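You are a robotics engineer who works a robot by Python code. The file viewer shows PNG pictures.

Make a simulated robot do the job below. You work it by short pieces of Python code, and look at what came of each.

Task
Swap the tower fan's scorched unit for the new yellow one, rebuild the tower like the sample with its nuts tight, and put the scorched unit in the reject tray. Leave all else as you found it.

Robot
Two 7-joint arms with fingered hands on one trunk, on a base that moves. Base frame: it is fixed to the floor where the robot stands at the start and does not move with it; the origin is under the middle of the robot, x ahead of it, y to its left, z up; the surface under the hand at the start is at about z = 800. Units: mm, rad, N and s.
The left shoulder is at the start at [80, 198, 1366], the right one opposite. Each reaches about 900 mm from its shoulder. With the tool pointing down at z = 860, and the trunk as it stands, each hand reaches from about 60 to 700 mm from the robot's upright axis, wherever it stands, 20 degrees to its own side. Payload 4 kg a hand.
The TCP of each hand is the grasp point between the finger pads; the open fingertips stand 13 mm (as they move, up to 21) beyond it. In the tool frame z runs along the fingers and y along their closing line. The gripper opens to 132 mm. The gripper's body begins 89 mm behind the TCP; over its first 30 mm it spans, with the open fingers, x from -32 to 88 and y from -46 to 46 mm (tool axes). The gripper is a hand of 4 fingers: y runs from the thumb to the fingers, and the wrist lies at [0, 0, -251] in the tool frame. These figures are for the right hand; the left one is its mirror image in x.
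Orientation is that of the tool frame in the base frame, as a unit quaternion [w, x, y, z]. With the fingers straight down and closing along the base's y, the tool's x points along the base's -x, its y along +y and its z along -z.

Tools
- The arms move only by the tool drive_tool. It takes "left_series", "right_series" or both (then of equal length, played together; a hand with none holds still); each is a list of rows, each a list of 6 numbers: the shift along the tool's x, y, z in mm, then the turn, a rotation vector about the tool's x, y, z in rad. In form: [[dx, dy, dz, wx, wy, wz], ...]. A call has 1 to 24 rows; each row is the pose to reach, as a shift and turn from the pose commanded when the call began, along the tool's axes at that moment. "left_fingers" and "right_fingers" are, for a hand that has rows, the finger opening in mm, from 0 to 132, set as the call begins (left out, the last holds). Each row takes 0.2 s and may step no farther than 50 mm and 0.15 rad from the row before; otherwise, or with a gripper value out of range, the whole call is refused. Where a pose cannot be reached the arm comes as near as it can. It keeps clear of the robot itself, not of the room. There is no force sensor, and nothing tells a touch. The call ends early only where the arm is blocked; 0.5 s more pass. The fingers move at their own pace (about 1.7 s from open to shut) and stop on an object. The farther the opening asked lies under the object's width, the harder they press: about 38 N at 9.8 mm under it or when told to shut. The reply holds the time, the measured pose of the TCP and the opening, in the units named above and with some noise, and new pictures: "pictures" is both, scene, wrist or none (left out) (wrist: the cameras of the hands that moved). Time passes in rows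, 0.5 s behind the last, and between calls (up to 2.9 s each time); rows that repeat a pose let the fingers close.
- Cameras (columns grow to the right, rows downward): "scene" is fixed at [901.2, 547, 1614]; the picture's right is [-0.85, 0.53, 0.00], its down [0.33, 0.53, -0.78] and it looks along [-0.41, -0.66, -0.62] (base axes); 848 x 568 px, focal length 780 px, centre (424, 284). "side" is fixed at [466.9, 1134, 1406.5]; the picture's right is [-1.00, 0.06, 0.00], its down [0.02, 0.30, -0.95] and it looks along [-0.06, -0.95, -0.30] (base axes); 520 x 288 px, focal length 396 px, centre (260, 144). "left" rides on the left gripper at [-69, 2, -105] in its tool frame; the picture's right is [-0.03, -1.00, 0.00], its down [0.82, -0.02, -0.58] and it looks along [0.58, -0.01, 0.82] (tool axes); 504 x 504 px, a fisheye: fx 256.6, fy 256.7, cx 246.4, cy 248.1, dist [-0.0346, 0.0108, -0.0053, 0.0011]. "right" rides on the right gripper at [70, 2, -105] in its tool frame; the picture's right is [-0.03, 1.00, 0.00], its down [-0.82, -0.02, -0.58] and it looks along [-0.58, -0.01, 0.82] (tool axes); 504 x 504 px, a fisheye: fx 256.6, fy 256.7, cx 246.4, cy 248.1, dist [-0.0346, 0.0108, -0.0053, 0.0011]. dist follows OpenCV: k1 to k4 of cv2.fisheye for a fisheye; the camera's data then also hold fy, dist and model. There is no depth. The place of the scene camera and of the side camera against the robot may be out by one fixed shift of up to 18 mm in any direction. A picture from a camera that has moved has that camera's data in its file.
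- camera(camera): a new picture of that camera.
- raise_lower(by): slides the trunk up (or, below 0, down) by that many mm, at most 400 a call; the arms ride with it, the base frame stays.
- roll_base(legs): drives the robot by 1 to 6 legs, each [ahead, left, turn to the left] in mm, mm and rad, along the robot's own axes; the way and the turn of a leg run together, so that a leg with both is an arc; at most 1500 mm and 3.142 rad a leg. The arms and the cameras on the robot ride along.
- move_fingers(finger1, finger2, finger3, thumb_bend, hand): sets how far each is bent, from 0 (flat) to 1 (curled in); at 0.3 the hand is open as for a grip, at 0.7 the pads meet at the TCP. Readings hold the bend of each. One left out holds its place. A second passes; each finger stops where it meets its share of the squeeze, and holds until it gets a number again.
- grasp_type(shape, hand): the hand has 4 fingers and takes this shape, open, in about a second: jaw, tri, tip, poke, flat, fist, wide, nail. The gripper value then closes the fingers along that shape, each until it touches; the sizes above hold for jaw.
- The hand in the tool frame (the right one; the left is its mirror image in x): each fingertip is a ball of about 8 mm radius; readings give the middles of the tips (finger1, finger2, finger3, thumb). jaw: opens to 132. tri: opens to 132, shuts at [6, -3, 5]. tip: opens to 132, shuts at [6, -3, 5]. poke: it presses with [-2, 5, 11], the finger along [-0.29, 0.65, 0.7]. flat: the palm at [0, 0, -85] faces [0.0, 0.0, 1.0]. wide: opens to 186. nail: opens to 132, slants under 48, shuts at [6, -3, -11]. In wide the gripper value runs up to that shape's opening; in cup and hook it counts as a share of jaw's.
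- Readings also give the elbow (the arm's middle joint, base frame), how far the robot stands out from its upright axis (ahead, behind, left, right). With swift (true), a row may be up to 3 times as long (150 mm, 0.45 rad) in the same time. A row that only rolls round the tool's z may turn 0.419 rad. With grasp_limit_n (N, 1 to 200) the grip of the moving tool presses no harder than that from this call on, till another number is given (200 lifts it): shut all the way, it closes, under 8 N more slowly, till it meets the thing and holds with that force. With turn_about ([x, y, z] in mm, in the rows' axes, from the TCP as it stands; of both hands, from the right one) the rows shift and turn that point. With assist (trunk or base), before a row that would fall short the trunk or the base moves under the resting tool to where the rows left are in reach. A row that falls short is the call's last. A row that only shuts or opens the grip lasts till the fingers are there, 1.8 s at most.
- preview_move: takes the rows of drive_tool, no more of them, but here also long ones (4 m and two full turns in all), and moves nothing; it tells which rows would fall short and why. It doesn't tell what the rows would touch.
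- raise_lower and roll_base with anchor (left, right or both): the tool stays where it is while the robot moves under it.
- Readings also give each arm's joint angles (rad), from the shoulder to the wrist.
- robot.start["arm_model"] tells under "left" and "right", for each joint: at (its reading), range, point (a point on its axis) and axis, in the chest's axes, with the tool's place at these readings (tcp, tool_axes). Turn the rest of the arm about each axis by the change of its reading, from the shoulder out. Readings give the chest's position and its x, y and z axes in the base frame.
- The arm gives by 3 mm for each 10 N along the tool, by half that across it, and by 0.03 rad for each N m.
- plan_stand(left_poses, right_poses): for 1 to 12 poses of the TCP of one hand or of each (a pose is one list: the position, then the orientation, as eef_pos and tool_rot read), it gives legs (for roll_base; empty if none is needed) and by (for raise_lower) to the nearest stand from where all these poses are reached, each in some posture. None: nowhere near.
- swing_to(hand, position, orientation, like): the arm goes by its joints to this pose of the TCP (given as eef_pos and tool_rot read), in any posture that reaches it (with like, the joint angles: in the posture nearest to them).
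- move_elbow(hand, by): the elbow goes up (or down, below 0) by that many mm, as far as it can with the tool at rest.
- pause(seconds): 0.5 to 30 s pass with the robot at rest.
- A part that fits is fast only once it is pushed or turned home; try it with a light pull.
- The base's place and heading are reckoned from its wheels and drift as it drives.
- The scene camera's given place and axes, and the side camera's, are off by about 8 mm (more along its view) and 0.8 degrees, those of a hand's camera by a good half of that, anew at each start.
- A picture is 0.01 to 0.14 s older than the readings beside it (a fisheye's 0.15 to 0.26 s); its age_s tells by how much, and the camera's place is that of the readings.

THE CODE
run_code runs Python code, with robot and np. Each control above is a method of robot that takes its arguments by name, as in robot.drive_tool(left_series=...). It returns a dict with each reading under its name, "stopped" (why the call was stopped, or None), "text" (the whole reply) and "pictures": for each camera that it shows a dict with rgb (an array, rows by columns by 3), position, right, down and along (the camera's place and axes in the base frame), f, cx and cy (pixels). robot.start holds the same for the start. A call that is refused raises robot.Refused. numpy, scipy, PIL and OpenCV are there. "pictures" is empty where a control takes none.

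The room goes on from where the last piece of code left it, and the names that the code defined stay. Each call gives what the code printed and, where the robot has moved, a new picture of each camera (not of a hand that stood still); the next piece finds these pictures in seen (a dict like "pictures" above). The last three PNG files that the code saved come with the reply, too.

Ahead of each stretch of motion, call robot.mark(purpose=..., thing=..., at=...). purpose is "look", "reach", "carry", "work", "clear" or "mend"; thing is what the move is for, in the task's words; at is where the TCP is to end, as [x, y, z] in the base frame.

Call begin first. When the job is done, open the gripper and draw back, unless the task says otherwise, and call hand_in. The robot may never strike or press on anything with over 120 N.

Request:
begin()

```text
The code runs in /workdir/runs/start0.
clock: 0.0
left_eef_pos: [339.7, 187.3, 987.0]
left_tool_rot: [-0.001, 0.0, 1.0, 0.0]
left_grip_width: 132.1
left_shape: jaw
left_bend: [0.3, 0.3, 0.3, 0.3]
left_fingertips: [[-18.7, 74.0, 5.3], [17.5, 73.5, 5.9], [17.7, -73.9, 5.0], [-17.8, -74.5, 5.2]]
left_joint angles: [-0.038, -1.025, 1.501, 1.52, 2.032, 2.655, -2.641]
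left_elbow: [45.9, 197.5, 1143.9]
right_eef_pos: [611.0, -177.1, 1116.1]
right_tool_rot: [0.0, 0.001, 1.0, 0.001]
right_grip_width: 132.1
right_shape: jaw
right_bend: [0.3, 0.3, 0.3, 0.3]
right_fingertips: [[17.0, 73.8, 4.0], [-17.7, 73.8, 4.9], [-18.4, -72.8, 4.5], [17.8, -74.4, 4.8]]
right_joint angles: [-0.038, 0.466, 1.134, 0.463, 1.845, 2.862, 0.312]
right_elbow: [321.1, -186.3, 1258.2]
trunk travel left (down, up): [-775.0, 65.0]
robot x, y, heading: [-0.4, -0.5, -0.002]
stands out: [667.0, 275.0, 275.0, 275.0]
chest position: [2.4, 0.2, 1364.9]
chest axes: [[1.0, 0.0, -0.002], [0.0, 1.0, 0.0], [0.002, 0.0, 1.0]]
at 0 s; pictures: scene, right, left, side
```

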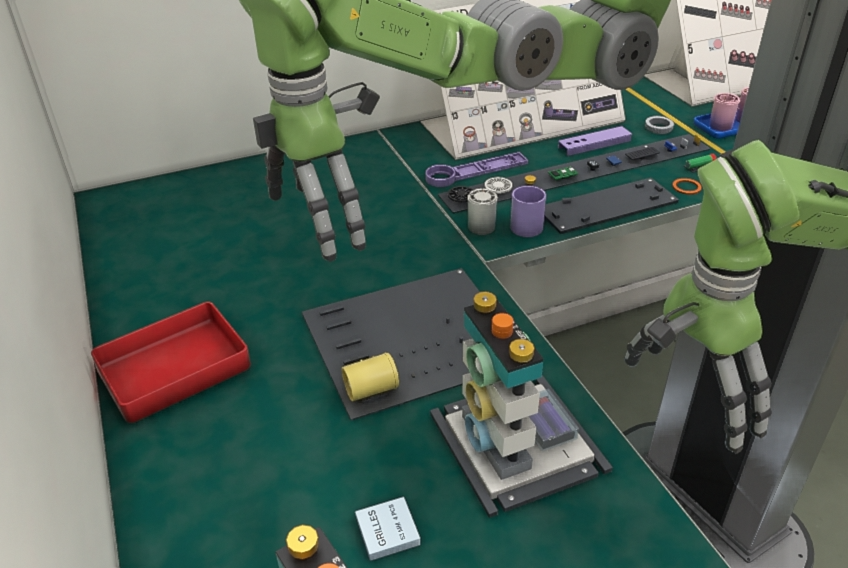

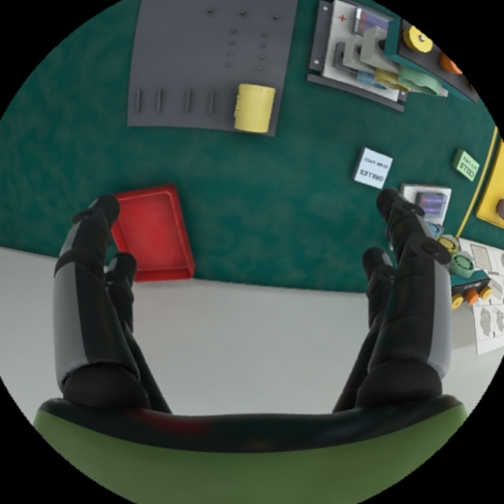

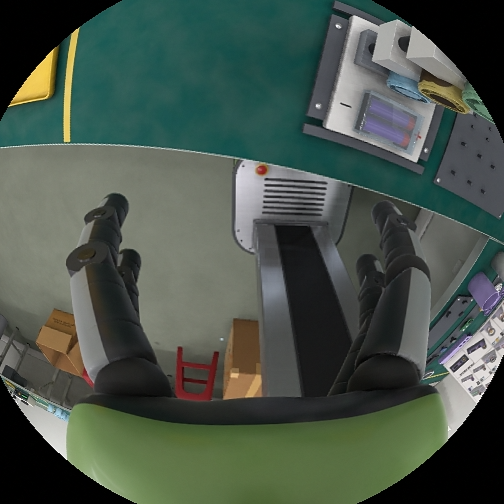

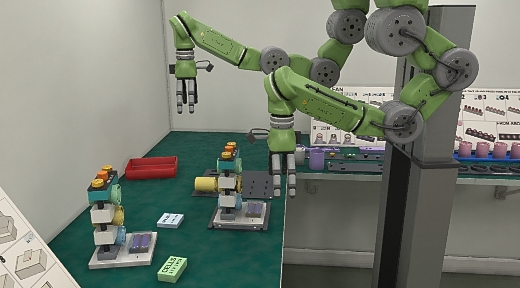

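```python
from PIL import Image
import os, json
print(os.listdir('.'))
S=robot.start
print(S.keys())
for k,v in S['pictures'].items():
    print(k,{a:(b if a!='rgb' else b.shape) for a,b in v.items()})
print(S['arm_model'])
def crop(p,box,s,name):
    im=Image.fromarray(p['rgb']).crop(box); im=im.resize((int(im.width*s),int(im.height*s)),Image.LANCZOS); im.save(name); return im
P=S['pictures']
crop(P['scene'],(410,270,630,530),4,'a.png')
crop(P['side'],(70,130,290,288),5,'b.png')
crop(P['right'],(290,0,504,330),3.5,'c.png')
```

```text
['now.json', '.link', '.new', '.mark', '.shown', 'printed.txt', 'pics']
dict_keys(['stopped', 'text', 'clock', 'left_eef_pos', 'left_tool_rot', 'left_grip_width', 'left_shape', 'left_bend', 'left_fingertips', 'left_joint angles', 'left_elbow', 'right_eef_pos', 'right_tool_rot', 'right_grip_width', 'right_shape', 'right_bend', 'right_fingertips', 'right_joint angles', 'right_elbow', 'trunk travel left (down, up)', 'robot x, y, heading', 'stands out', 'chest position', 'chest axes', 'pictures', 'arm_model'])
scene {'position': array([ 901.2,  547. , 1614. ]), 'right': array([-0.8495,  0.5276,  0.    ]), 'down': array([ 0.3289,  0.5295, -0.782 ]), 'along': array([-0.4126, -0.6643, -0.6233]), 'f': 780.3, 'cx': 424.0, 'cy': 284.0, 'age_s': 0.094, 'rgb': (568, 848, 3)}
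right {'position': array([ 542.4, -174.7, 1219.7]), 'right': array([2.560e-02, 9.997e-01, 3.000e-04]), 'down': array([ 0.8158, -0.0211,  0.578 ]), 'along': array([ 0.5778, -0.0145, -0.816 ]), 'f': 256.6, 'cx': 246.4, 'cy': 248.1, 'fy': 256.7, 'dist': array([-0.0346,  0.0108, -0.0053,  0.0011]), 'model': 'fisheye', 'age_s': 0.208, 'rgb': (504, 504, 3)}
left {'position': array([ 409.7,  188.7, 1092.1]), 'right': array([ 2.360e-02, -9.997e-01, -1.000e-04]), 'down': array([-0.8158, -0.0193,  0.5781]), 'along': array([-0.5779, -0.0135, -0.8159]), 'f': 256.6, 'cx': 246.4, 'cy': 248.1, 'fy': 256.7, 'dist': array([-0.0346,  0.0108, -0.0053,  0.0011]), 'model': 'fisheye', 'age_s': 0.183, 'rgb': (504, 504, 3)}
side {'position': array([ 466.9, 1134. , 1406.5]), 'right': array([-0.998 ,  0.0636,  0.    ]), 'down': array([ 0.0194,  0.3039, -0.9525]), 'along': array([-0.0606, -0.9506, -0.3046]), 'f': 395.6, 'cx': 260.0, 'cy': 144.0, 'age_s': 0.093, 'rgb': (288, 520, 3)}
{'left': {'at': [-0.03927, -1.02416, 1.50098, 1.52018, 2.03209, 2.65447, -2.64121], 'range': [[-1.8675, 1.8675], [-1.15192, 2.16421], [-0.45379, 1.65806], [0.03491, 2.56563], [-2.86234, 2.86234], [-2.86234, 2.86234], [-3.00197, 3.00197]], 'point': [[77.1, 197.5, 100.4], [77.3, 197.5, 0.3], [-65.9, 203.1, -87.3], [43.4, 198.8, -219.7], [147.1, 194.8, -212.0], [335.7, 187.3, -125.8], [335.9, 187.3, -195.8]], 'axis': [[-0.002, 0.0, 1.0], [-0.0392, -0.9992, -0.0001], [-0.0392, -0.9992, -0.0001], [-0.0392, -0.9992, -0.0001], [-0.909, 0.0357, -0.4153], [-0.7613, 0.4155, 0.4978], [-0.0031, 0.0001, 1.0]], 'slides': [False, False, False, False, False, False, False], 'tcp': [336.5, 187.3, -377.2], 'tool_axes': [[-1.0, 0.0, -0.0031], [0.0, 1.0, -0.0001], [0.0031, -0.0001, -1.0]]}, 'right': {'at': [-0.03857, 0.4653, 1.13394, 0.46286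, 1.84499, 2.86217, 0.31276], 'range': [[-1.8675, 1.8675], [-1.15192, 2.16421], [-0.45379, 1.65806], [0.03491, 2.56563], [-2.86234, 2.86234], [-2.86234, 2.86234], [-3.00197, 3.00197]], 'point': [[77.1, -197.6, 100.3], [77.3, -197.6, 0.3], [152.9, -194.7, -149.7], [319.5, -188.3, -108.5], [422.5, -184.3, -94.1], [605.1, -177.3, 4.2], [605.3, -177.2, -65.8]], 'axis': [[0.002, 0.0, -1.0], [0.0385, -0.9993, 0.0], [0.0385, -0.9993, 0.0], [0.0385, -0.9993, 0.0], [0.8802, 0.0339, 0.4734], [0.8256, 0.2664, -0.4975], [0.0032, 0.0001, -1.0]], 'slides': [False, False, False, False, False, False, False], 'tcp': [605.9, -177.2, -247.2], 'tool_axes': [[-1.0, 0.0001, -0.0032], [0.0001, 1.0, 0.0001], [0.0032, 0.0001, -1.0]]}}
at 0 s; pictures: a.png, b.png, c.png
```

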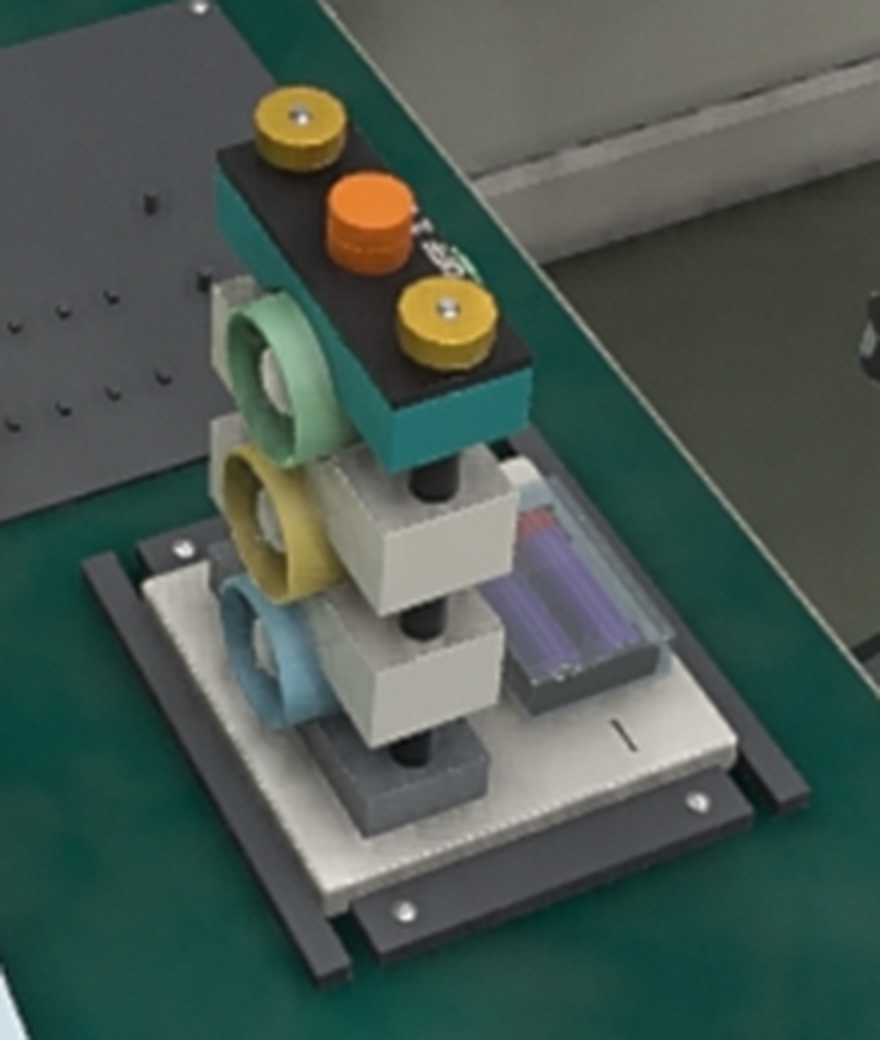

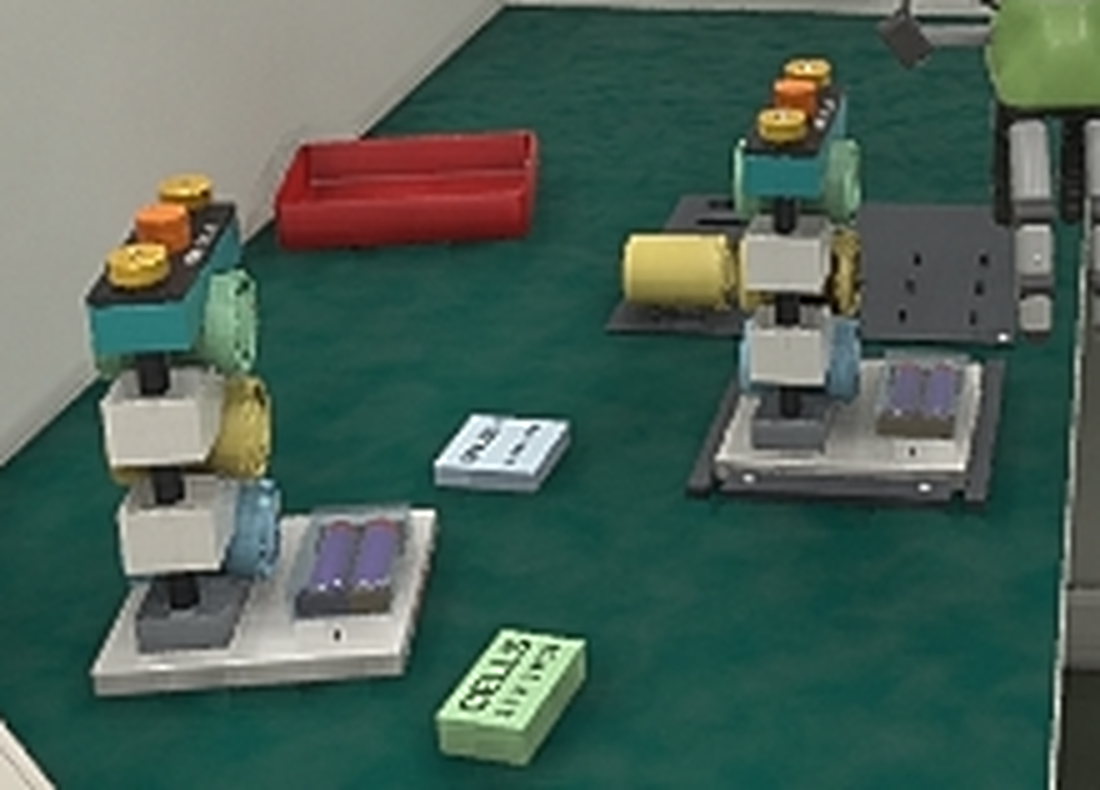

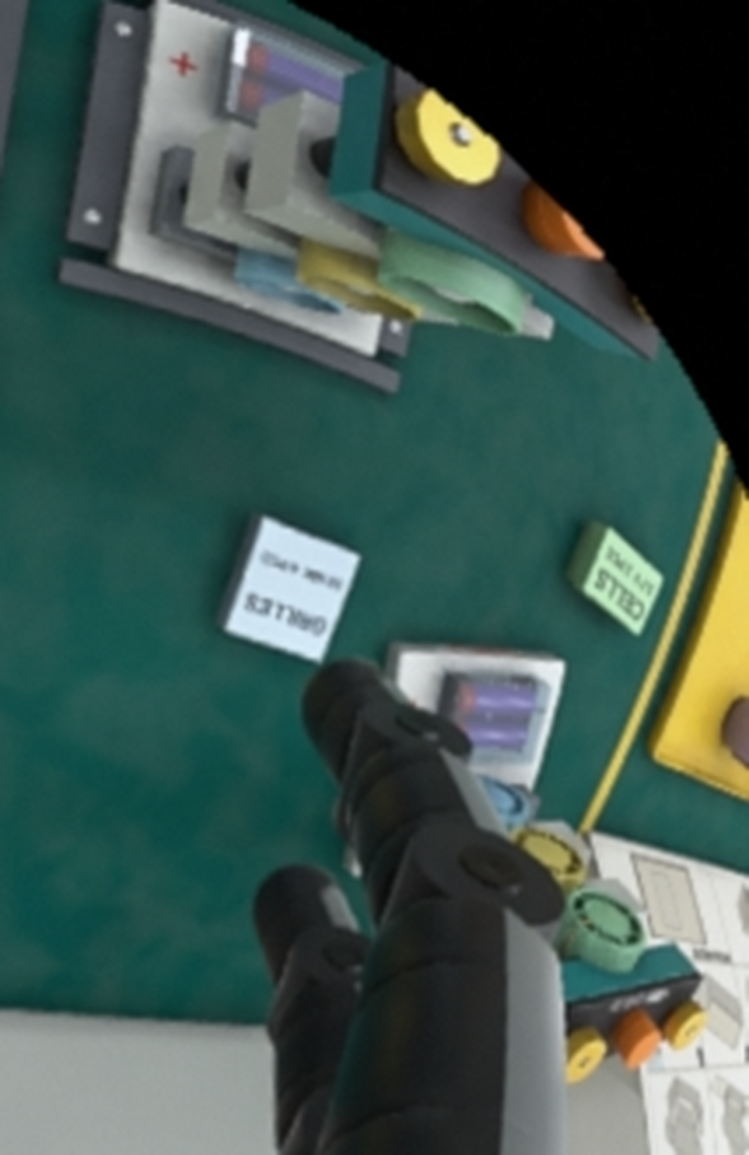

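```python
def avg(cam,n=6):
    ps=[robot.camera(camera=cam)['pictures'][cam] for _ in range(n)]
    p=dict(ps[0]); p['rgb']=np.mean([q['rgb'].astype(float) for q in ps],0).round().astype(np.uint8)
    for k in ['position','right','down','along']:
        p[k]=np.mean([q[k] for q in ps],0)
    return p
A={c:avg(c) for c in ['scene','side','right','left']}
crop(A['scene'],(290,255,530,430),5,'a.png')
crop(A['right'],(110,0,330,150),5.5,'b.png')
crop(A['left'],(290,0,504,230),5,'c.png')
print(robot.camera(camera='side')['clock'] if 'clock' in robot.camera(camera='side') else '')
```

```text
at 0 s; pictures: a.png, b.png, c.png
```

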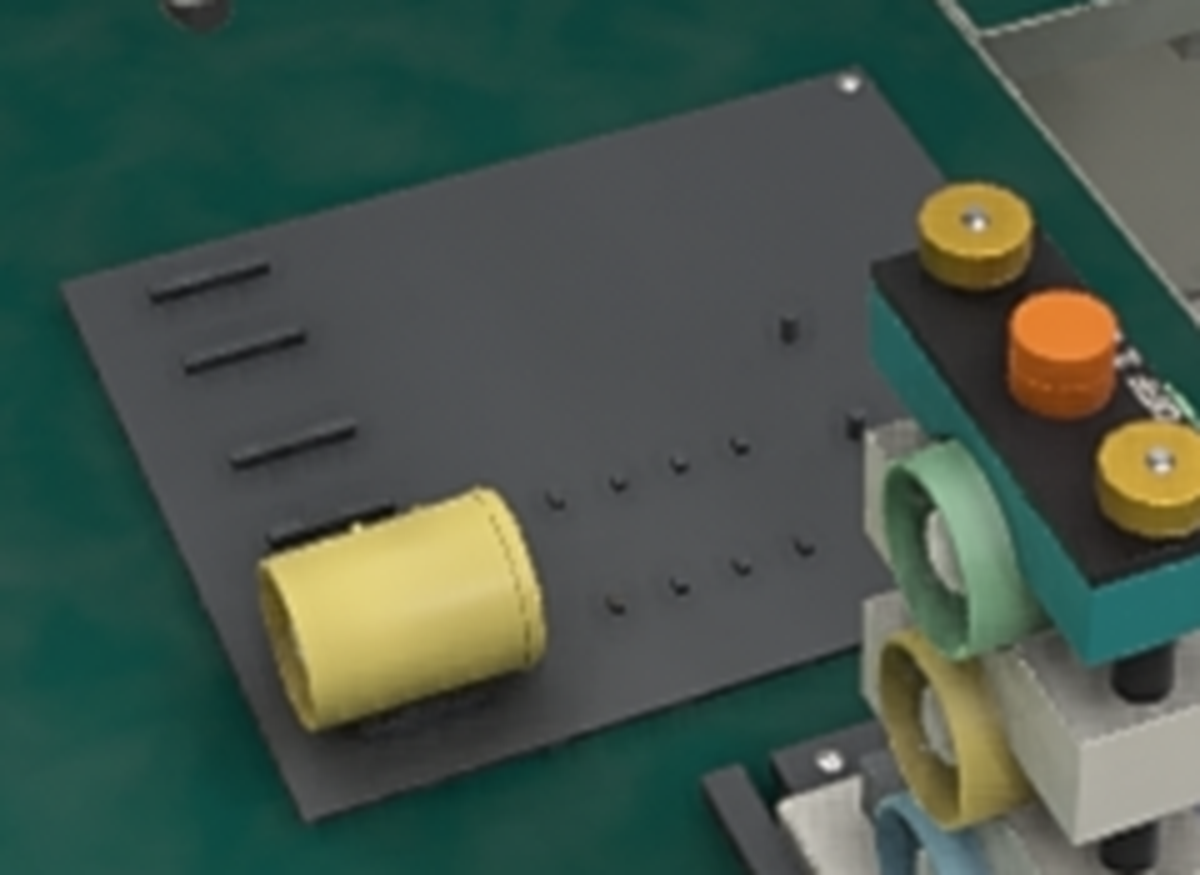

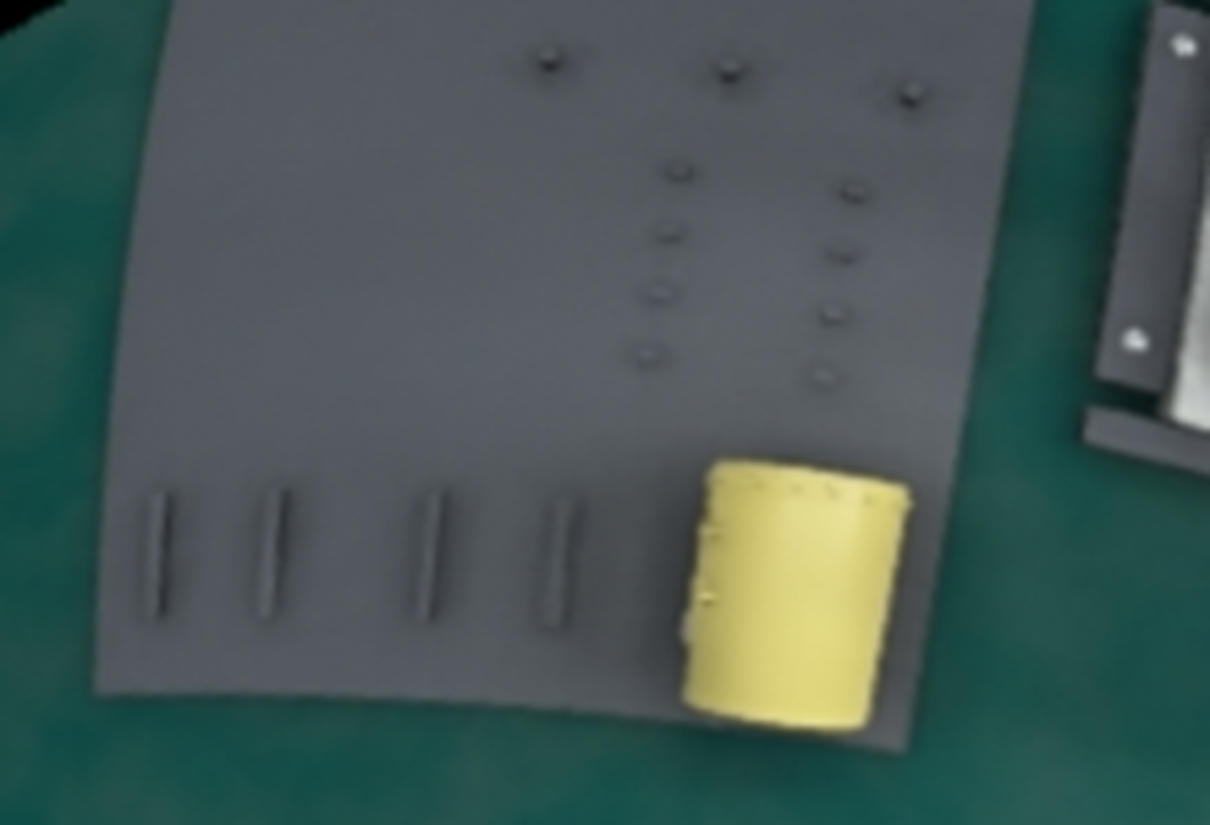

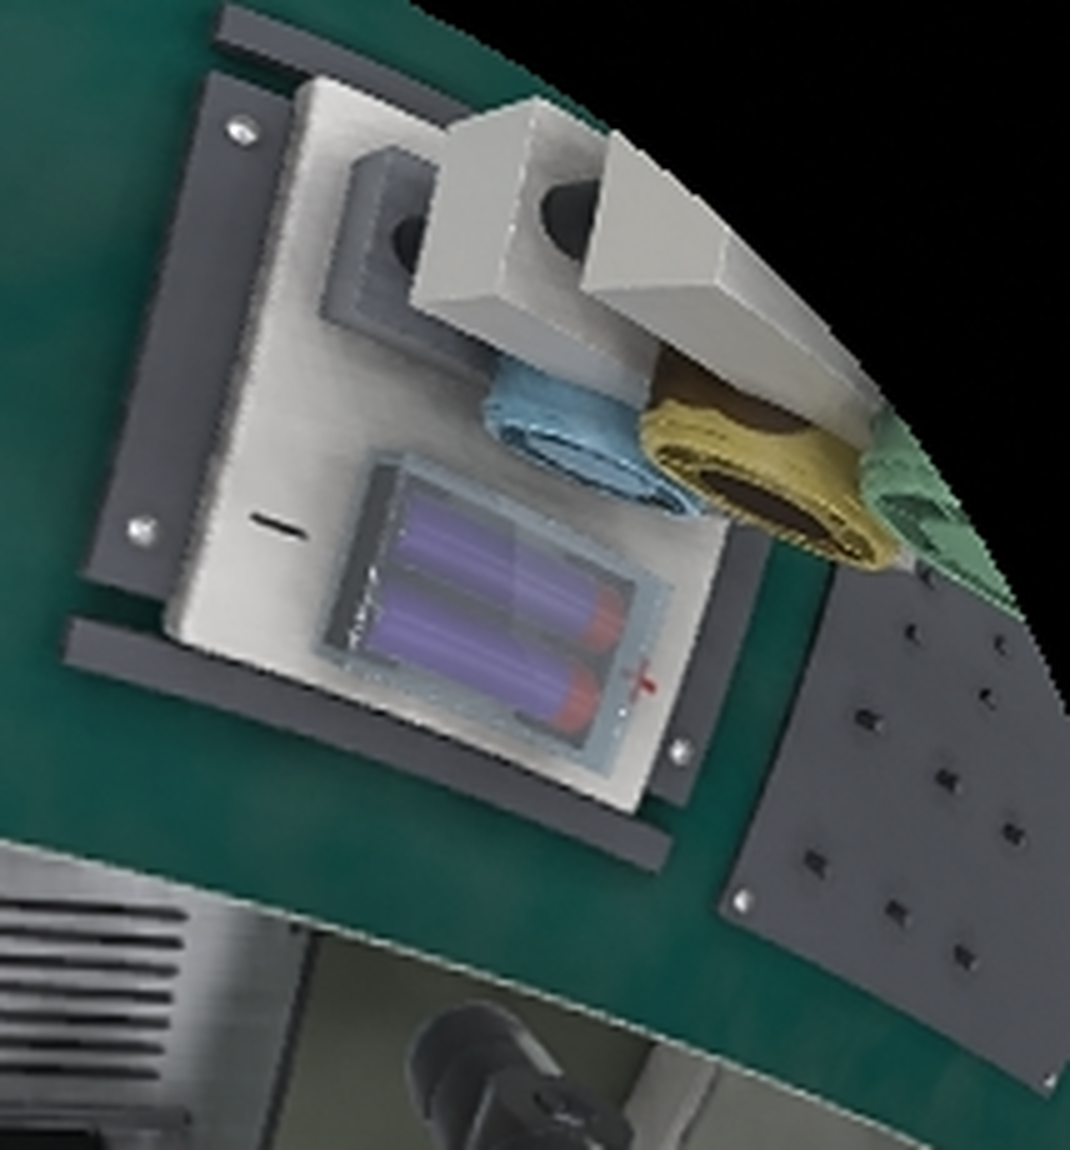

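```python
import cv2
from scipy.spatial.transform import Rotation as Rot
from scipy.optimize import least_squares
def camR(p):
    R=np.array([p['right'],p['down'],p['along']]).T
    U,_,Vt=np.linalg.svd(R); return U@Vt
def ray(p,u,v):
    if p.get('model')=='fisheye':
        x=(u-p['cx'])/p['f']; y=(v-p['cy'])/p['fy']; rd=np.hypot(x,y); th=rd; k=p['dist']
        for _ in range(20):
            th=rd/(1+k[0]*th**2+k[1]*th**4+k[2]*th**6+k[3]*th**8)
        d=np.array([np.sin(th)*x/max(rd,1e-9),np.sin(th)*y/max(rd,1e-9),np.cos(th)])
    else:
        d=np.array([(u-p['cx'])/p['f'],(v-p['cy'])/p['f'],1.]); d/=np.linalg.norm(d)
    return np.array(p['position'],float),camR(p)@d
def proj(p,X):
    X=np.asarray(X,float); c=(X-p['position'])@camR(p)
    if p.get('model')=='fisheye':
        r=np.hypot(c[...,0],c[...,1]); th=np.arctan2(r,c[...,2]); k=p['dist']
        td=th*(1+k[0]*th**2+k[1]*th**4+k[2]*th**6+k[3]*th**8); r=np.maximum(r,1e-9)
        return np.stack([p['cx']+p['f']*td*c[...,0]/r,p['cy']+p['fy']*td*c[...,1]/r],-1)
    return np.stack([p['cx']+p['f']*c[...,0]/c[...,2],p['cy']+p['f']*c[...,1]/c[...,2]],-1)
def onz(p,u,v,z):
    o,d=ray(p,u,v); return o+d*(z-o[2])/d[2]
def tri(obs):
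    M=np.zeros((3,3));b=np.zeros(3);rs=[]
    for p,u,v in obs:
        o,d=ray(p,u,v); Q=np.eye(3)-np.outer(d,d); M+=Q;b+=Q@o; rs.append((o,Q))
    X=np.linalg.solve(M,b); return X,[round(float(np.linalg.norm(Q@(X-o))),1) for o,Q in rs]
np.set_printoptions(precision=1,suppress=True,linewidth=150)
def cp(box,s,x,y): return (box[0]+x/s-0.5,box[1]+y/s-0.5)
sc,sd,ri,le=A['scene'],A['side'],A['right'],A['left']
a1=lambda x,y:cp((410,270),4,x,y); b1=lambda x,y:cp((70,130),5,x,y); c1=lambda x,y:cp((290,0),3.5,x,y)
a2=lambda x,y:cp((290,255),5,x,y); b2=lambda x,y:cp((110,0),5.5,x,y); c2=lambda x,y:cp((290,0),5,x,y)
print('nutR',tri([(sc,*a1(301,117)),(sd,*b1(808,67)),(ri,*c1(461,133))]))
print('nutL',tri([(sc,*a1(449,309)),(sd,*b1(783,118))]))
print('screw farL',tri([(sc,*a1(405,911)),(sd,*b1(749,478)),(le,*c2(241,130))]))
print('screw nearL',tri([(sc,*a1(699,803)),(sd,*b1(924,488)),(le,*c2(142,529))]))
print('screw farR',tri([(sc,*a1(184,549)),(ri,*b2(1134,339))]))
print('screw nearR',tri([(le,*c2(680,751)),(ri,*b2(1184,45))]))
print('mat screw',tri([(le,*c2(742,901)),(sd,*b1(1003,337))]))
print('mat screw2',tri([(le,*c2(1050,1080)),(sc,*a2(849,84))]))
print('mat corner farR',tri([(ri,*b2(95,693)),(sc,*a2(62,287))]))
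print('mat corner farL',tri([(ri,*b2(906,750)),(sc,*a2(306,822)),(sd,*b1(608,331))]))
for n,q in [('peg',(549,62)),('peg',(730,72)),('peg',(911,96))]+[('s',q) for q in [(680,172),(669,234),(658,293),(646,356),(854,192),(843,253),(832,315),(822,377)]]+[('rail',q) for q in [(160,492),(155,618),(277,490),(268,618),(436,492),(427,620),(565,500),(554,628)]]:
    print(n,onz(ri,*b2(*q),805))
for q in [(817,862),(897,912),(965,957),(868,719),(946,779),(1014,833)]: print('pegL',onz(le,*c2(*q),805))
```

```text
nutR (array([ 473.6,  -24.1, 1032.4]), [11.0, 11.5, 7.6])
nutL (array([ 494.6,   88.2, 1047. ]), [0.3, 0.3])
screw farL (array([508. , 103.5, 824.9]), [8.1, 13.1, 11.7])
screw nearL (array([409.3, 123.4, 830.7]), [7.5, 9.6, 10.1])
screw farR (array([478.7, -62.7, 802.7]), [6.9, 6.9])
screw nearR (array([377.5, -49.3, 805. ]), [4.6, 4.6])
mat screw (array([352.1, -47.6, 846.8]), [6.6, 6.6])
mat screw2 (array([ 297.3, -311.9,  805.9]), [0.0, 0.0])
mat corner farR (array([ 570.2, -375.6,  796.3]), [9.0, 9.0])
mat corner farL (array([ 616.1, -124.3,  813.6]), [8.4, 14.1, 11.2])
peg [ 394.8 -226.9  805. ]
peg [ 402.6 -177.3  805. ]
peg [ 410.5 -127.9  805. ]
s [ 436.1 -191.8  805. ]
s [ 456.2 -195.3  805. ]
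s [ 475.  -198.9  805. ]
s [ 494.6 -202.8  805. ]
s [ 443.6 -144.4  805. ]
s [ 463.5 -147.9  805. ]
s [ 483.3 -151.4  805. ]
s [ 502.7 -154.5  805. ]
rail [ 516.2 -348.4  805. ]
rail [ 556.2 -354.3  805. ]
rail [ 522.8 -311.3  805. ]
rail [ 562.5 -317.7  805. ]
rail [ 530.8 -263.9  805. ]
rail [ 569.8 -269.2  805. ]
rail [ 537.2 -227.1  805. ]
rail [ 575.9 -232.3  805. ]
pegL [ 352.2 -119.3  805. ]
pegL [ 343.8 -167.2  805. ]
pegL [ 335.5 -216.2  805. ]
pegL [ 400.8 -127.2  805. ]
pegL [ 392.4 -174.6  805. ]
pegL [ 384.6 -224.5  805. ]
at 0 s; pictures: none, as the robot has not moved
```

```python
from PIL import ImageDraw
def quatR(q): return Rot.from_quat([q[1],q[2],q[3],q[0]]).as_matrix()
def zoom(p,box,s,name=None,pts=None,grid=True,lines=None,gain=1.0):
    rgb=p['rgb']
    if gain!=1.0: rgb=(255*(rgb/255.)**(1/gain)).astype(np.uint8)
    im=Image.fromarray(rgb).crop(box); im=im.resize((int(im.width*s),int(im.height*s)),Image.BICUBIC)
    d=ImageDraw.Draw(im)
    f=lambda u,v:((u+0.5-box[0])*s,(v+0.5-box[1])*s)
    if grid:
        st=10 if s>=4 else 20
        for u in range((box[0]//st+1)*st,box[2],st):
            x,_=f(u,0); d.line([(x,0),(x,6)],fill='white'); d.text((x+1,6),str(u),fill='white')
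        for v in range((box[1]//st+1)*st,box[3],st):
            _,y=f(0,v); d.line([(0,y),(6,y)],fill='white'); d.text((8,y-5),str(v),fill='white')
    if pts is not None:
        for u,v in pts:
            x,y=f(u,v); d.line([(x-5,y),(x+5,y)],fill='red'); d.line([(x,y-5),(x,y+5)],fill='red')
    if lines is not None:
        for L in lines:
            d.line([f(u,v) for u,v in L],fill=(255,0,255))
    if name: im.save(name)
    return im
def tips(r,h):
    return np.array(r[h+'_eef_pos'])+np.array(r[h+'_fingertips'])@quatR(r[h+'_tool_rot']).T
def side_by(ims,name):
    W=sum(i.width for i in ims);H=max(i.height for i in ims); o=Image.new('RGB',(W,H)); x=0
    for i in ims: o.paste(i,(x,0)); x+=i.width
    o.save(name)
TL,TR=tips(S,'left'),tips(S,'right')
side_by([zoom(sc,(250,150,390,270),5,pts=proj(sc,TR),gain=1.5),zoom(sc,(700,350,790,470),5,pts=proj(sc,TL),gain=1.5)],'a.png')
side_by([zoom(sd,(160,70,215,125),10,pts=proj(sd,TR),gain=1.5),zoom(sd,(255,150,310,205),10,pts=proj(sd,TL),gain=1.5)],'b.png')
side_by([zoom(ri,(70,180,150,300),4.5,pts=proj(ri,TR),gain=2),zoom(ri,(350,180,430,300),4.5,pts=proj(ri,TR),gain=2),zoom(le,(70,180,150,300),4.5,pts=proj(le,TL),gain=2),zoom(le,(340,180,420,300),4.5,pts=proj(le,TL),gain=2)],'c.png')
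print(TL,TR)
```

```text
[[358.4 261.3 981.7]
 [322.2 260.8 981.1]
 [322.  113.4 982. ]
 [357.5 112.8 981.8]] [[ 594.1 -103.3 1112.2]
 [ 628.8 -103.3 1111.3]
 [ 629.3 -249.9 1111.5]
 [ 593.1 -251.5 1111.2]]
at 0 s; pictures: a.png, b.png, c.png
```

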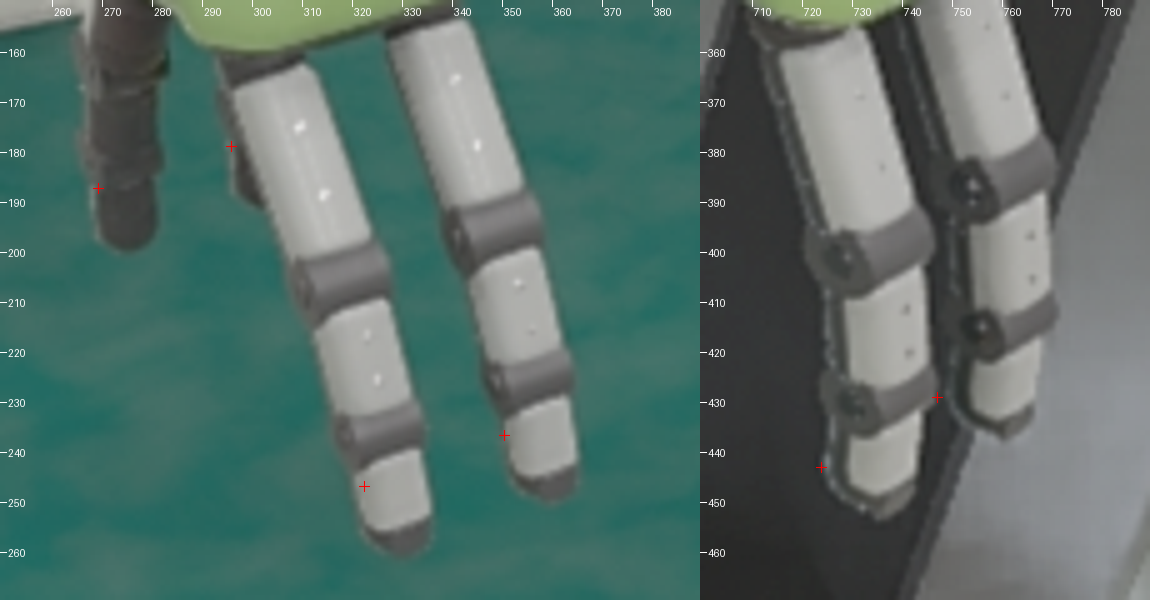

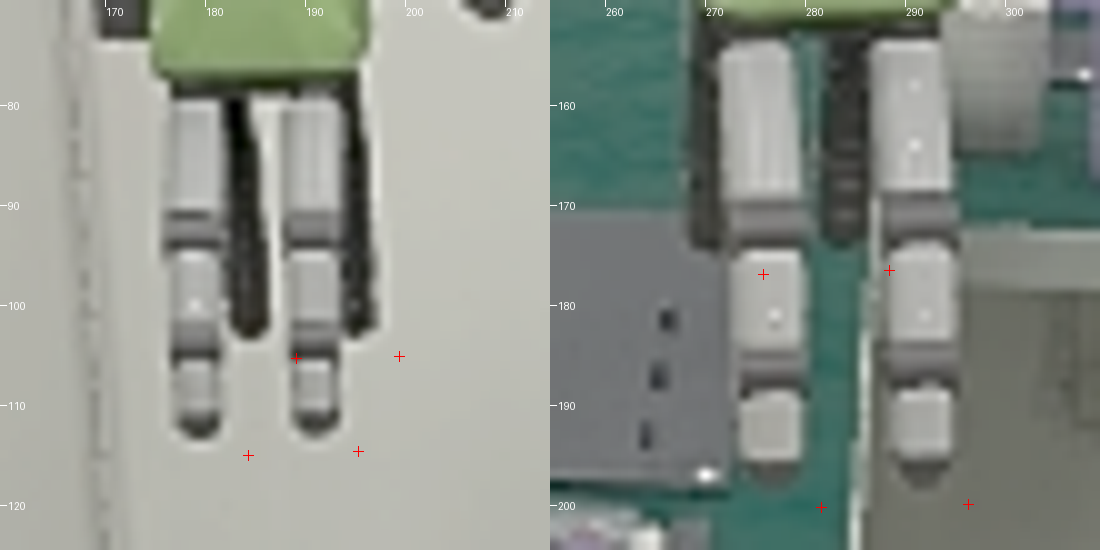

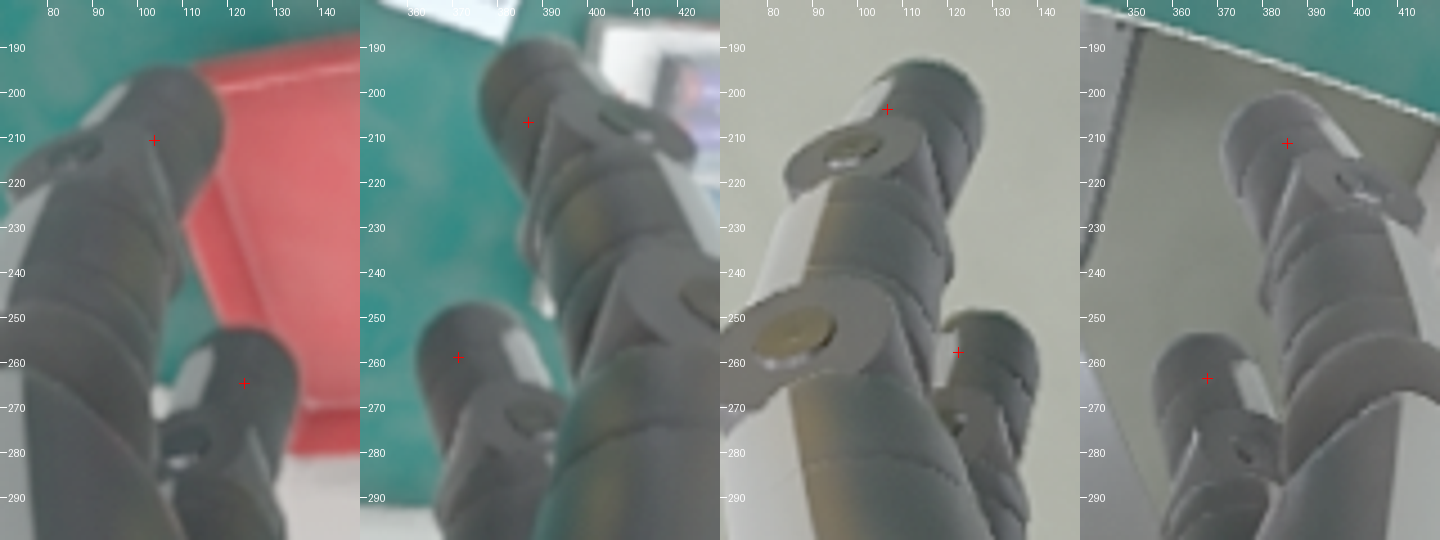

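```python
side_by([zoom(sc,(80,290,260,430),5),zoom(sc,(340,485,430,568),6)],'a.png')
side_by([zoom(ri,(100,175,205,290),6),zoom(ri,(345,135,405,200),8)],'b.png')
side_by([zoom(sd,(80,155,170,275),8),zoom(sd,(185,135,280,235),8)],'c.png')
```

```text
at 0 s; pictures: a.png, b.png, c.png
```

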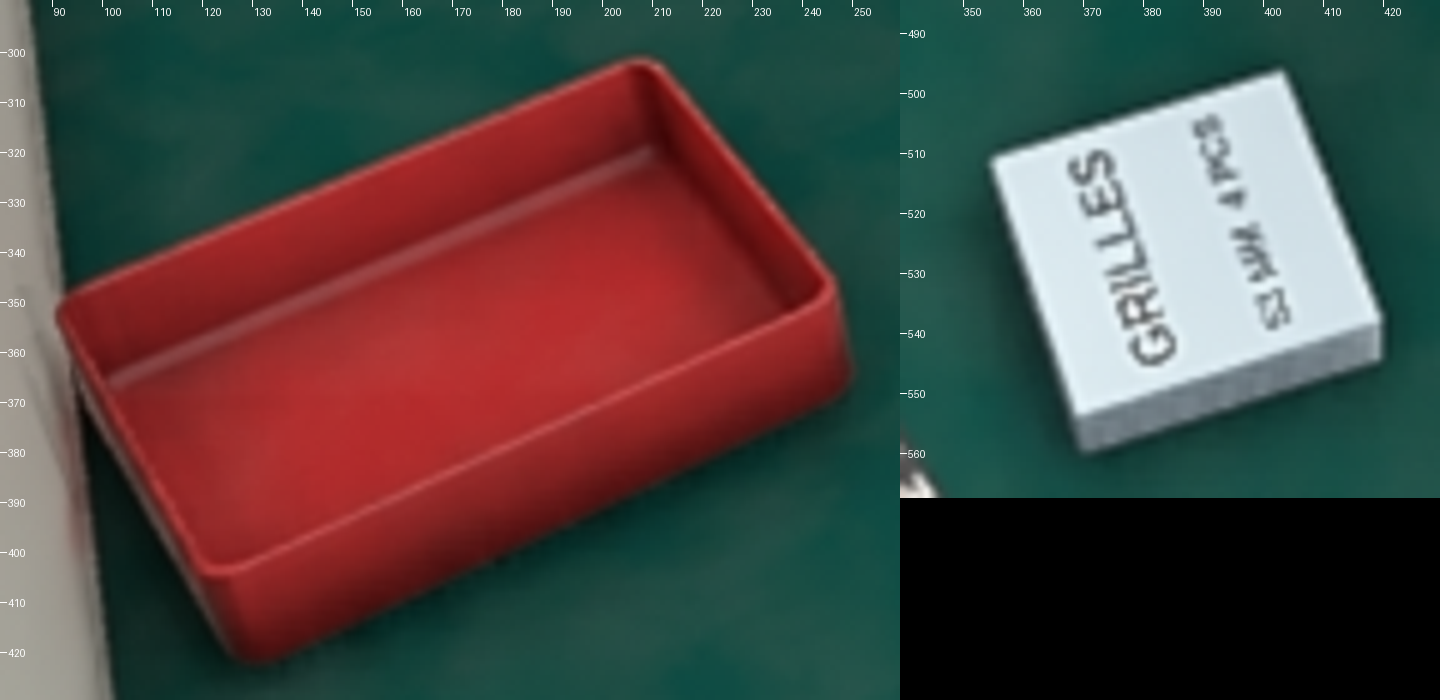

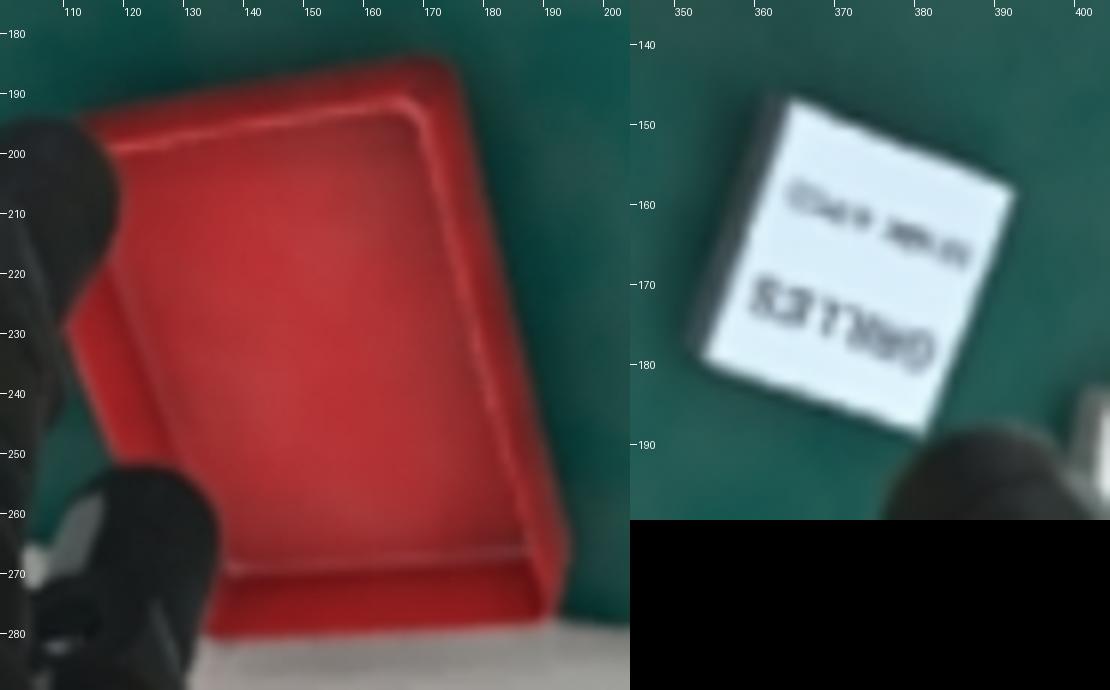

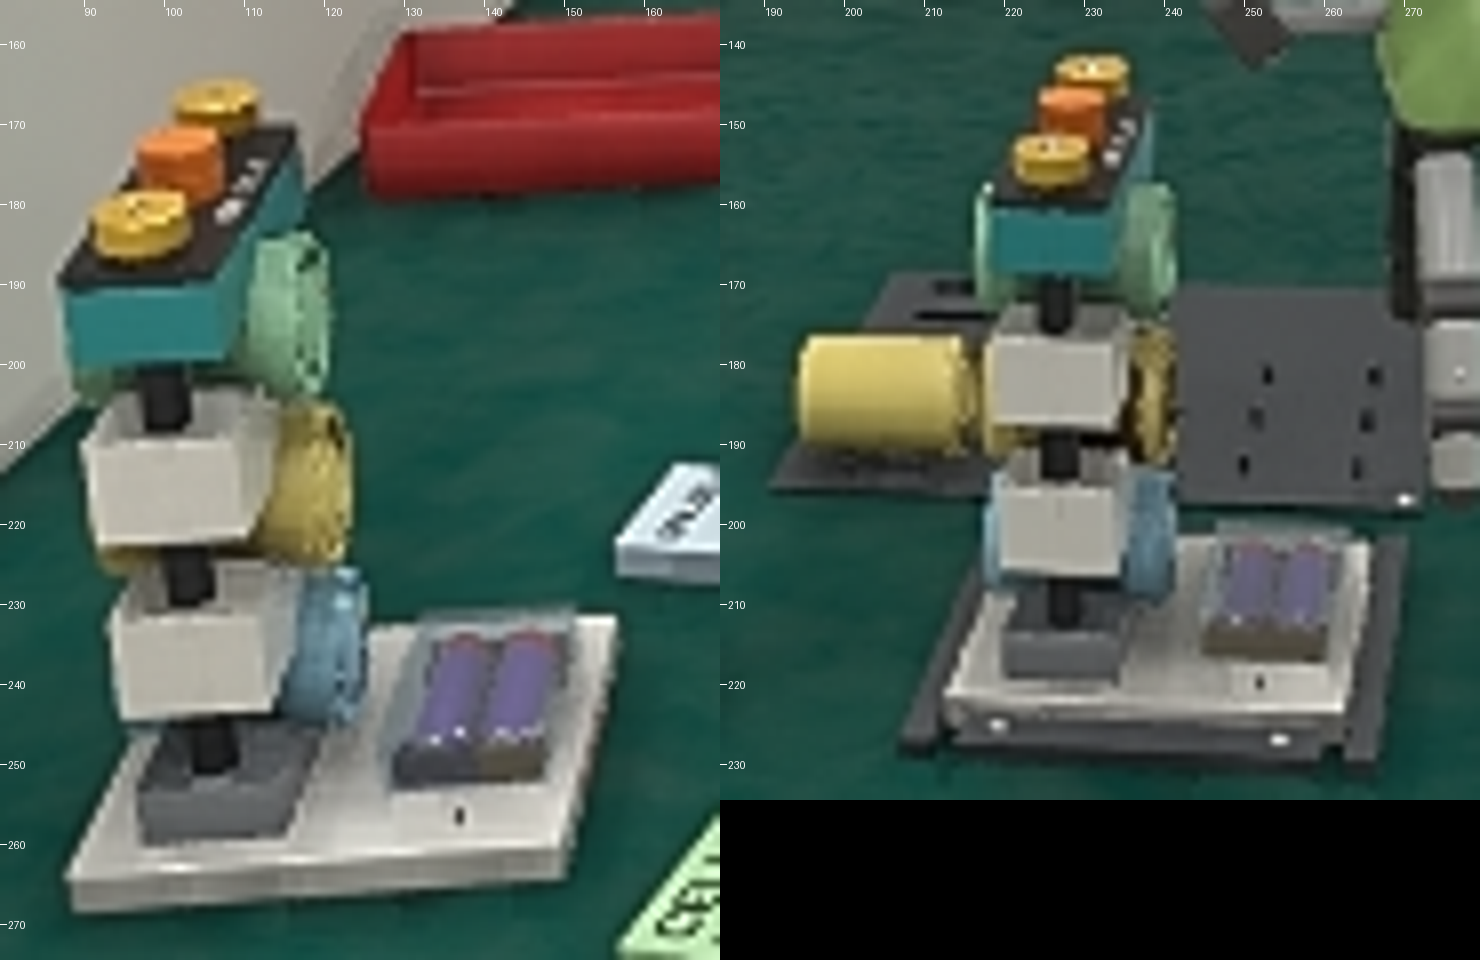

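```python
for k in A: A[k]['cam']=k
CAL={k:np.zeros(6) for k in A}
def cal(p,d=None):
    d=CAL[p['cam']] if d is None else d
    R=camR(p); q=dict(p); q['position']=np.array(p['position'])+R@d[:3]; R2=R@Rot.from_rotvec(d[3:]).as_matrix()
    q['right'],q['down'],q['along']=R2.T; return q
OBS=[] # name,pic,u,v,sigma
FIX=[] # X,pic,u,v,sigma
def ob(n,p,uv,s=0.5): OBS.append((n,p,uv[0],uv[1],s))
def fx(X,p,uv,s=1.0): FIX.append((np.array(X,float),p,uv[0],uv[1],s))
rd=[robot.camera(camera='right') for _ in range(1)]
print(rd[0].keys())
nomR=np.array([[18,74,5],[-18,74,5],[-18,-74,5],[18,-74,5]],float); nomL=nomR*[-1,1,1]
TRn=np.array(S['right_eef_pos'])+nomR@quatR(S['right_tool_rot']).T; TLn=np.array(S['left_eef_pos'])+nomL@quatR(S['left_tool_rot']).T
for X,uv in zip(TRn,[(389.5,201),(374.3,258.7),(123.5,264.5),(105.3,208)]): fx(X,ri,uv,1.5)
for X,uv in zip(TLn,[(114.3,206.5),(127.8,261),(368,265.8),(385,213.5)]): fx(X,le,uv,1.5)
for X,uv in zip(TRn[:3],[(358.3,242.6),(328.8,253.3),(275,193.2)]): fx(X,sc,uv,1.0)
for X,uv in zip(TLn[:2],[(734.5,446.3),(758.5,430.3)]): fx(X,sc,uv,1.0)
for X,uv in zip(TRn,[(191,110.4),(179.3,110.8),(184.3,101.1),(195,100.8)]): fx(X,sd,uv,0.7)
for X,uv in zip(TLn[:2],[(276.7,195),(291.6,194.6)]): fx(X,sd,uv,0.7)
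ob('nutR',sc,a1(301,117));ob('nutR',sd,(231,143),0.7);ob('nutR',ri,c1(461,133))
ob('nutL',sc,a1(449,309));ob('nutL',sd,(226,152.7),0.7)
ob('sFL',sc,a1(405,911));ob('sFL',sd,(219.3,225));ob('sFL',le,c2(241,130));ob('sFL',ri,c1(395,327),0.8)
ob('sNL',sc,a1(699,803));ob('sNL',sd,(254.3,226.9));ob('sNL',le,c2(142,529))
ob('sFR',sc,a1(184,549));ob('sFR',ri,b2(1134,339))
ob('sNR',le,c2(680,751));ob('sNR',ri,b2(1184,45))
ob('mNL',le,c2(742,901));ob('mNL',sd,(270,196.9))
ob('mNR',le,c2(1050,1080),0.8);ob('mNR',sc,a2(849,84))
ob('cFR',ri,b2(95,693));ob('cFR',sc,a2(62,287));ob('cFR',sd,(205.8,168.3),1)
ob('cFL',ri,b2(906,750));ob('cFL',sc,a2(306,820));ob('cFL',sd,(190.6,195.3),1)
ob('g1',sc,(354.3,510.8));ob('g1',ri,(353.5,179.3))
ob('g2',sc,(403.2,496));ob('g2',ri,(364.6,146.5));ob('g2',sd,b1(571,419),0.8)
ob('g3',sc,(419.8,537.3));ob('g3',ri,(392.7,158.2));ob('g3',sd,b1(540,477),0.8)
ob('g4',sc,(368.7,553.7));ob('g4',ri,(381.3,189));ob('g4',sd,(156.4,222.1),0.8)
ob('p1',ri,b2(549,60),0.8);ob('p1',sc,a2(789,326),0.8);ob('p1',le,c2(1014,833),0.8);ob('p1',sd,(253,181.3),0.8)
ob('p2',ri,b2(730,70),0.8);ob('p2',sc,a2(855,424),0.8);ob('p2',le,c2(946,779),0.8);ob('p2',sd,(251.6,186.7),0.8)
ob('p3',ri,b2(911,94),0.8);ob('p3',le,c2(868,719),0.8);ob('p3',sd,(250,192.6),0.8)
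ob('p4',le,c2(965,957),0.8);ob('p4',sd,(266.3,181.5),0.8)
ob('p5',le,c2(897,912),0.8);ob('p5',sd,(265.4,187),0.8)
ob('p6',le,c2(817,862),0.8);ob('p6',sd,(264.2,193),0.8)
for i,(q,r) in enumerate(zip([(680,172),(669,234),(658,293),(646,356),(854,192),(843,253),(832,315),(822,377)],[(740,445),(680,464),(618,482),(556,499),(804,546),(742,566),(680,586),(617,604)])):
    ob('s%d'%i,ri,b2(*q),0.7);ob('s%d'%i,sc,a2(*r),0.7)
ob('bFL',sc,a1(329,895));ob('bFL',le,c2(319,78));ob('bFL',sd,(212.6,221.3),0.8);ob('bFL',ri,c1(376,354),0.8)
ob('bNL',sc,a1(737,740));ob('bNL',le,c2(184,639));ob('bNL',sd,(262.4,223.3),0.8)
ob('bFR',sc,a1(144,583));ob('bFR',ri,c1(114,266))
ob('minus',sc,a1(623,735));ob('minus',le,c2(278,526));ob('minus',sd,(252,219.7))
ob('plus',le,c2(645,684));ob('plus',ri,c1(182,64))
ZP={}
def BA(verbose=True):
    names=sorted({o[0] for o in OBS}); cams=list(CAL)
    X0=[]
    for n in names:
        oo=[(cal(p),u,v) for m,p,u,v,s in OBS if m==n]
        X0.append(tri(oo)[0] if len(oo)>1 else onz(*oo[0],ZP[n][0]))
    x0=np.concatenate([CAL[c] for c in cams]+X0)
    pics={id(o[1]):o[1] for o in OBS+FIX}
    def res(x,split=False):
        D={c:x[6*i:6*i+6] for i,c in enumerate(cams)}; X=dict(zip(names,x[6*len(cams):].reshape(-1,3)))
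        Q={i:cal(p,D[p['cam']]) for i,p in pics.items()}
        r1=[(proj(Q[id(p)],X[n])-(u,v))/s for n,p,u,v,s in OBS]; r2=[(proj(Q[id(p)],Y)-(u,v))/s for Y,p,u,v,s in FIX]
        r3=[D[c]/(np.array([12,12,14,.012,.012,.012]) if c in('scene','side') else np.array([3,3,3,.006,.006,.006])) for c in cams]
        r4=[[(X[n][2]-z)/s] for n,(z,s) in ZP.items()]
        for grp in SAMEZ:
            zs=np.array([X[n][2] for n in grp]); r4.append((zs-zs.mean())/0.3)
        if split: return r1,r2,D,X
        return np.concatenate(r1+r2+r3+r4)
    sol=least_squares(res,x0,x_scale='jac',loss='soft_l1',f_scale=1.5)
    r1,r2,D,X=res(sol.x,True); CAL.update(D)
    if verbose:
        for c in D: print(c,D[c][:3],np.degrees(D[c][3:]).round(2).tolist())
        print('bad',[(o[0],o[1]['cam'],r.round(1).tolist()) for o,r in zip(OBS,r1) if np.abs(r).max()>1.6])
        print('fix',[(o[1]['cam'],r.round(1).tolist()) for o,r in zip(FIX,r2)])
    return X
SAMEZ=[['sFL','sNL','sFR','sNR'],['mNL','mNR'],['cFR','cFL'],['g1','g2','g3','g4'],['nutR','nutL'],['p%d'%i for i in range(1,7)],['s%d'%i for i in range(8)],['bFL','bNL','bFR','minus','plus']]
LM=BA()
for n in LM: print(n,LM[n])
```

```text
dict_keys(['stopped', 'text', 'taken', 'pictures'])
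scene [ 1.8 -5.2  0. ] [0.01, -0.62, 0.72]
side [5.1 4.1 0.1] [-0.45, 0.43, 0.17]
right [-1.9  2.5  1.5] [0.94, 0.23, -0.05]
left [-3.9 -0.1 -4.3] [0.3, 0.62, -0.03]
bad []
fix [('right', [0.1, 1.5]), ('right', [0.1, 0.2]), ('right', [-0.5, -0.7]), ('right', [0.0, 0.3]), ('left', [-0.3, 0.5]), ('left', [-0.3, -0.3]), ('left', [-0.4, -0.5]), ('left', [-0.4, 0.3]), ('scene', [-0.6, 0.3]), ('scene', [-0.0, -0.1]), ('scene', [0.4, 0.3]), ('scene', [-0.1, -1.7]), ('scene', [-0.4, -0.2]), ('side', [-0.2, 0.4]), ('side', [0.1, 0.1]), ('side', [0.4, 0.2]), ('side', [-0.2, 0.4]), ('side', [0.4, 0.3]), ('side', [0.0, 0.2])]
bFL [526.3  78.9 816.2]
bFR [505.5 -58.4 816.2]
bNL [381.1 101.5 816.2]
cFL [ 612.6 -132.4  803.5]
cFR [ 573.3 -378.1  803.4]
g1 [681.2  10.  814.5]
g2 [619.9  23.4 814.5]
g3 [633.5  84.4 814.6]
g4 [694.9  71.  814.7]
mNL [338.8 -95.8 804.1]
mNR [ 301.9 -327.   804.1]
minus [411.1  81.3 816.3]
nutL [ 482.6   61.4 1025.8]
nutR [ 468.7  -28.4 1025.8]
p1 [ 390.9 -228.2  808.4]
p2 [ 398.7 -178.6  808.3]
p3 [ 406.5 -128.9  808.3]
p4 [ 341.5 -219.6  808.3]
p5 [ 349.5 -169.6  808.3]
p6 [ 357.8 -120.7  808.3]
plus [394.8 -26.6 816.4]
s0 [ 431.9 -192.9  806.2]
s1 [ 451.9 -196.1  806.1]
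s2 [ 471.3 -199.6  806.1]
s3 [ 490.8 -203.4  806.1]
s4 [ 439.5 -145.6  806.2]
s5 [ 459.4 -148.8  806.2]
s6 [ 479.1 -152.   806.1]
s7 [ 498.5 -155.3  806.2]
sFL [508.2  94.3 810.4]
sFR [482.1 -67.9 810.4]
sNL [405.  111.6 810.4]
sNR [378.7 -50.3 810.4]
at 0 s; pictures: none, as the robot has not moved
```

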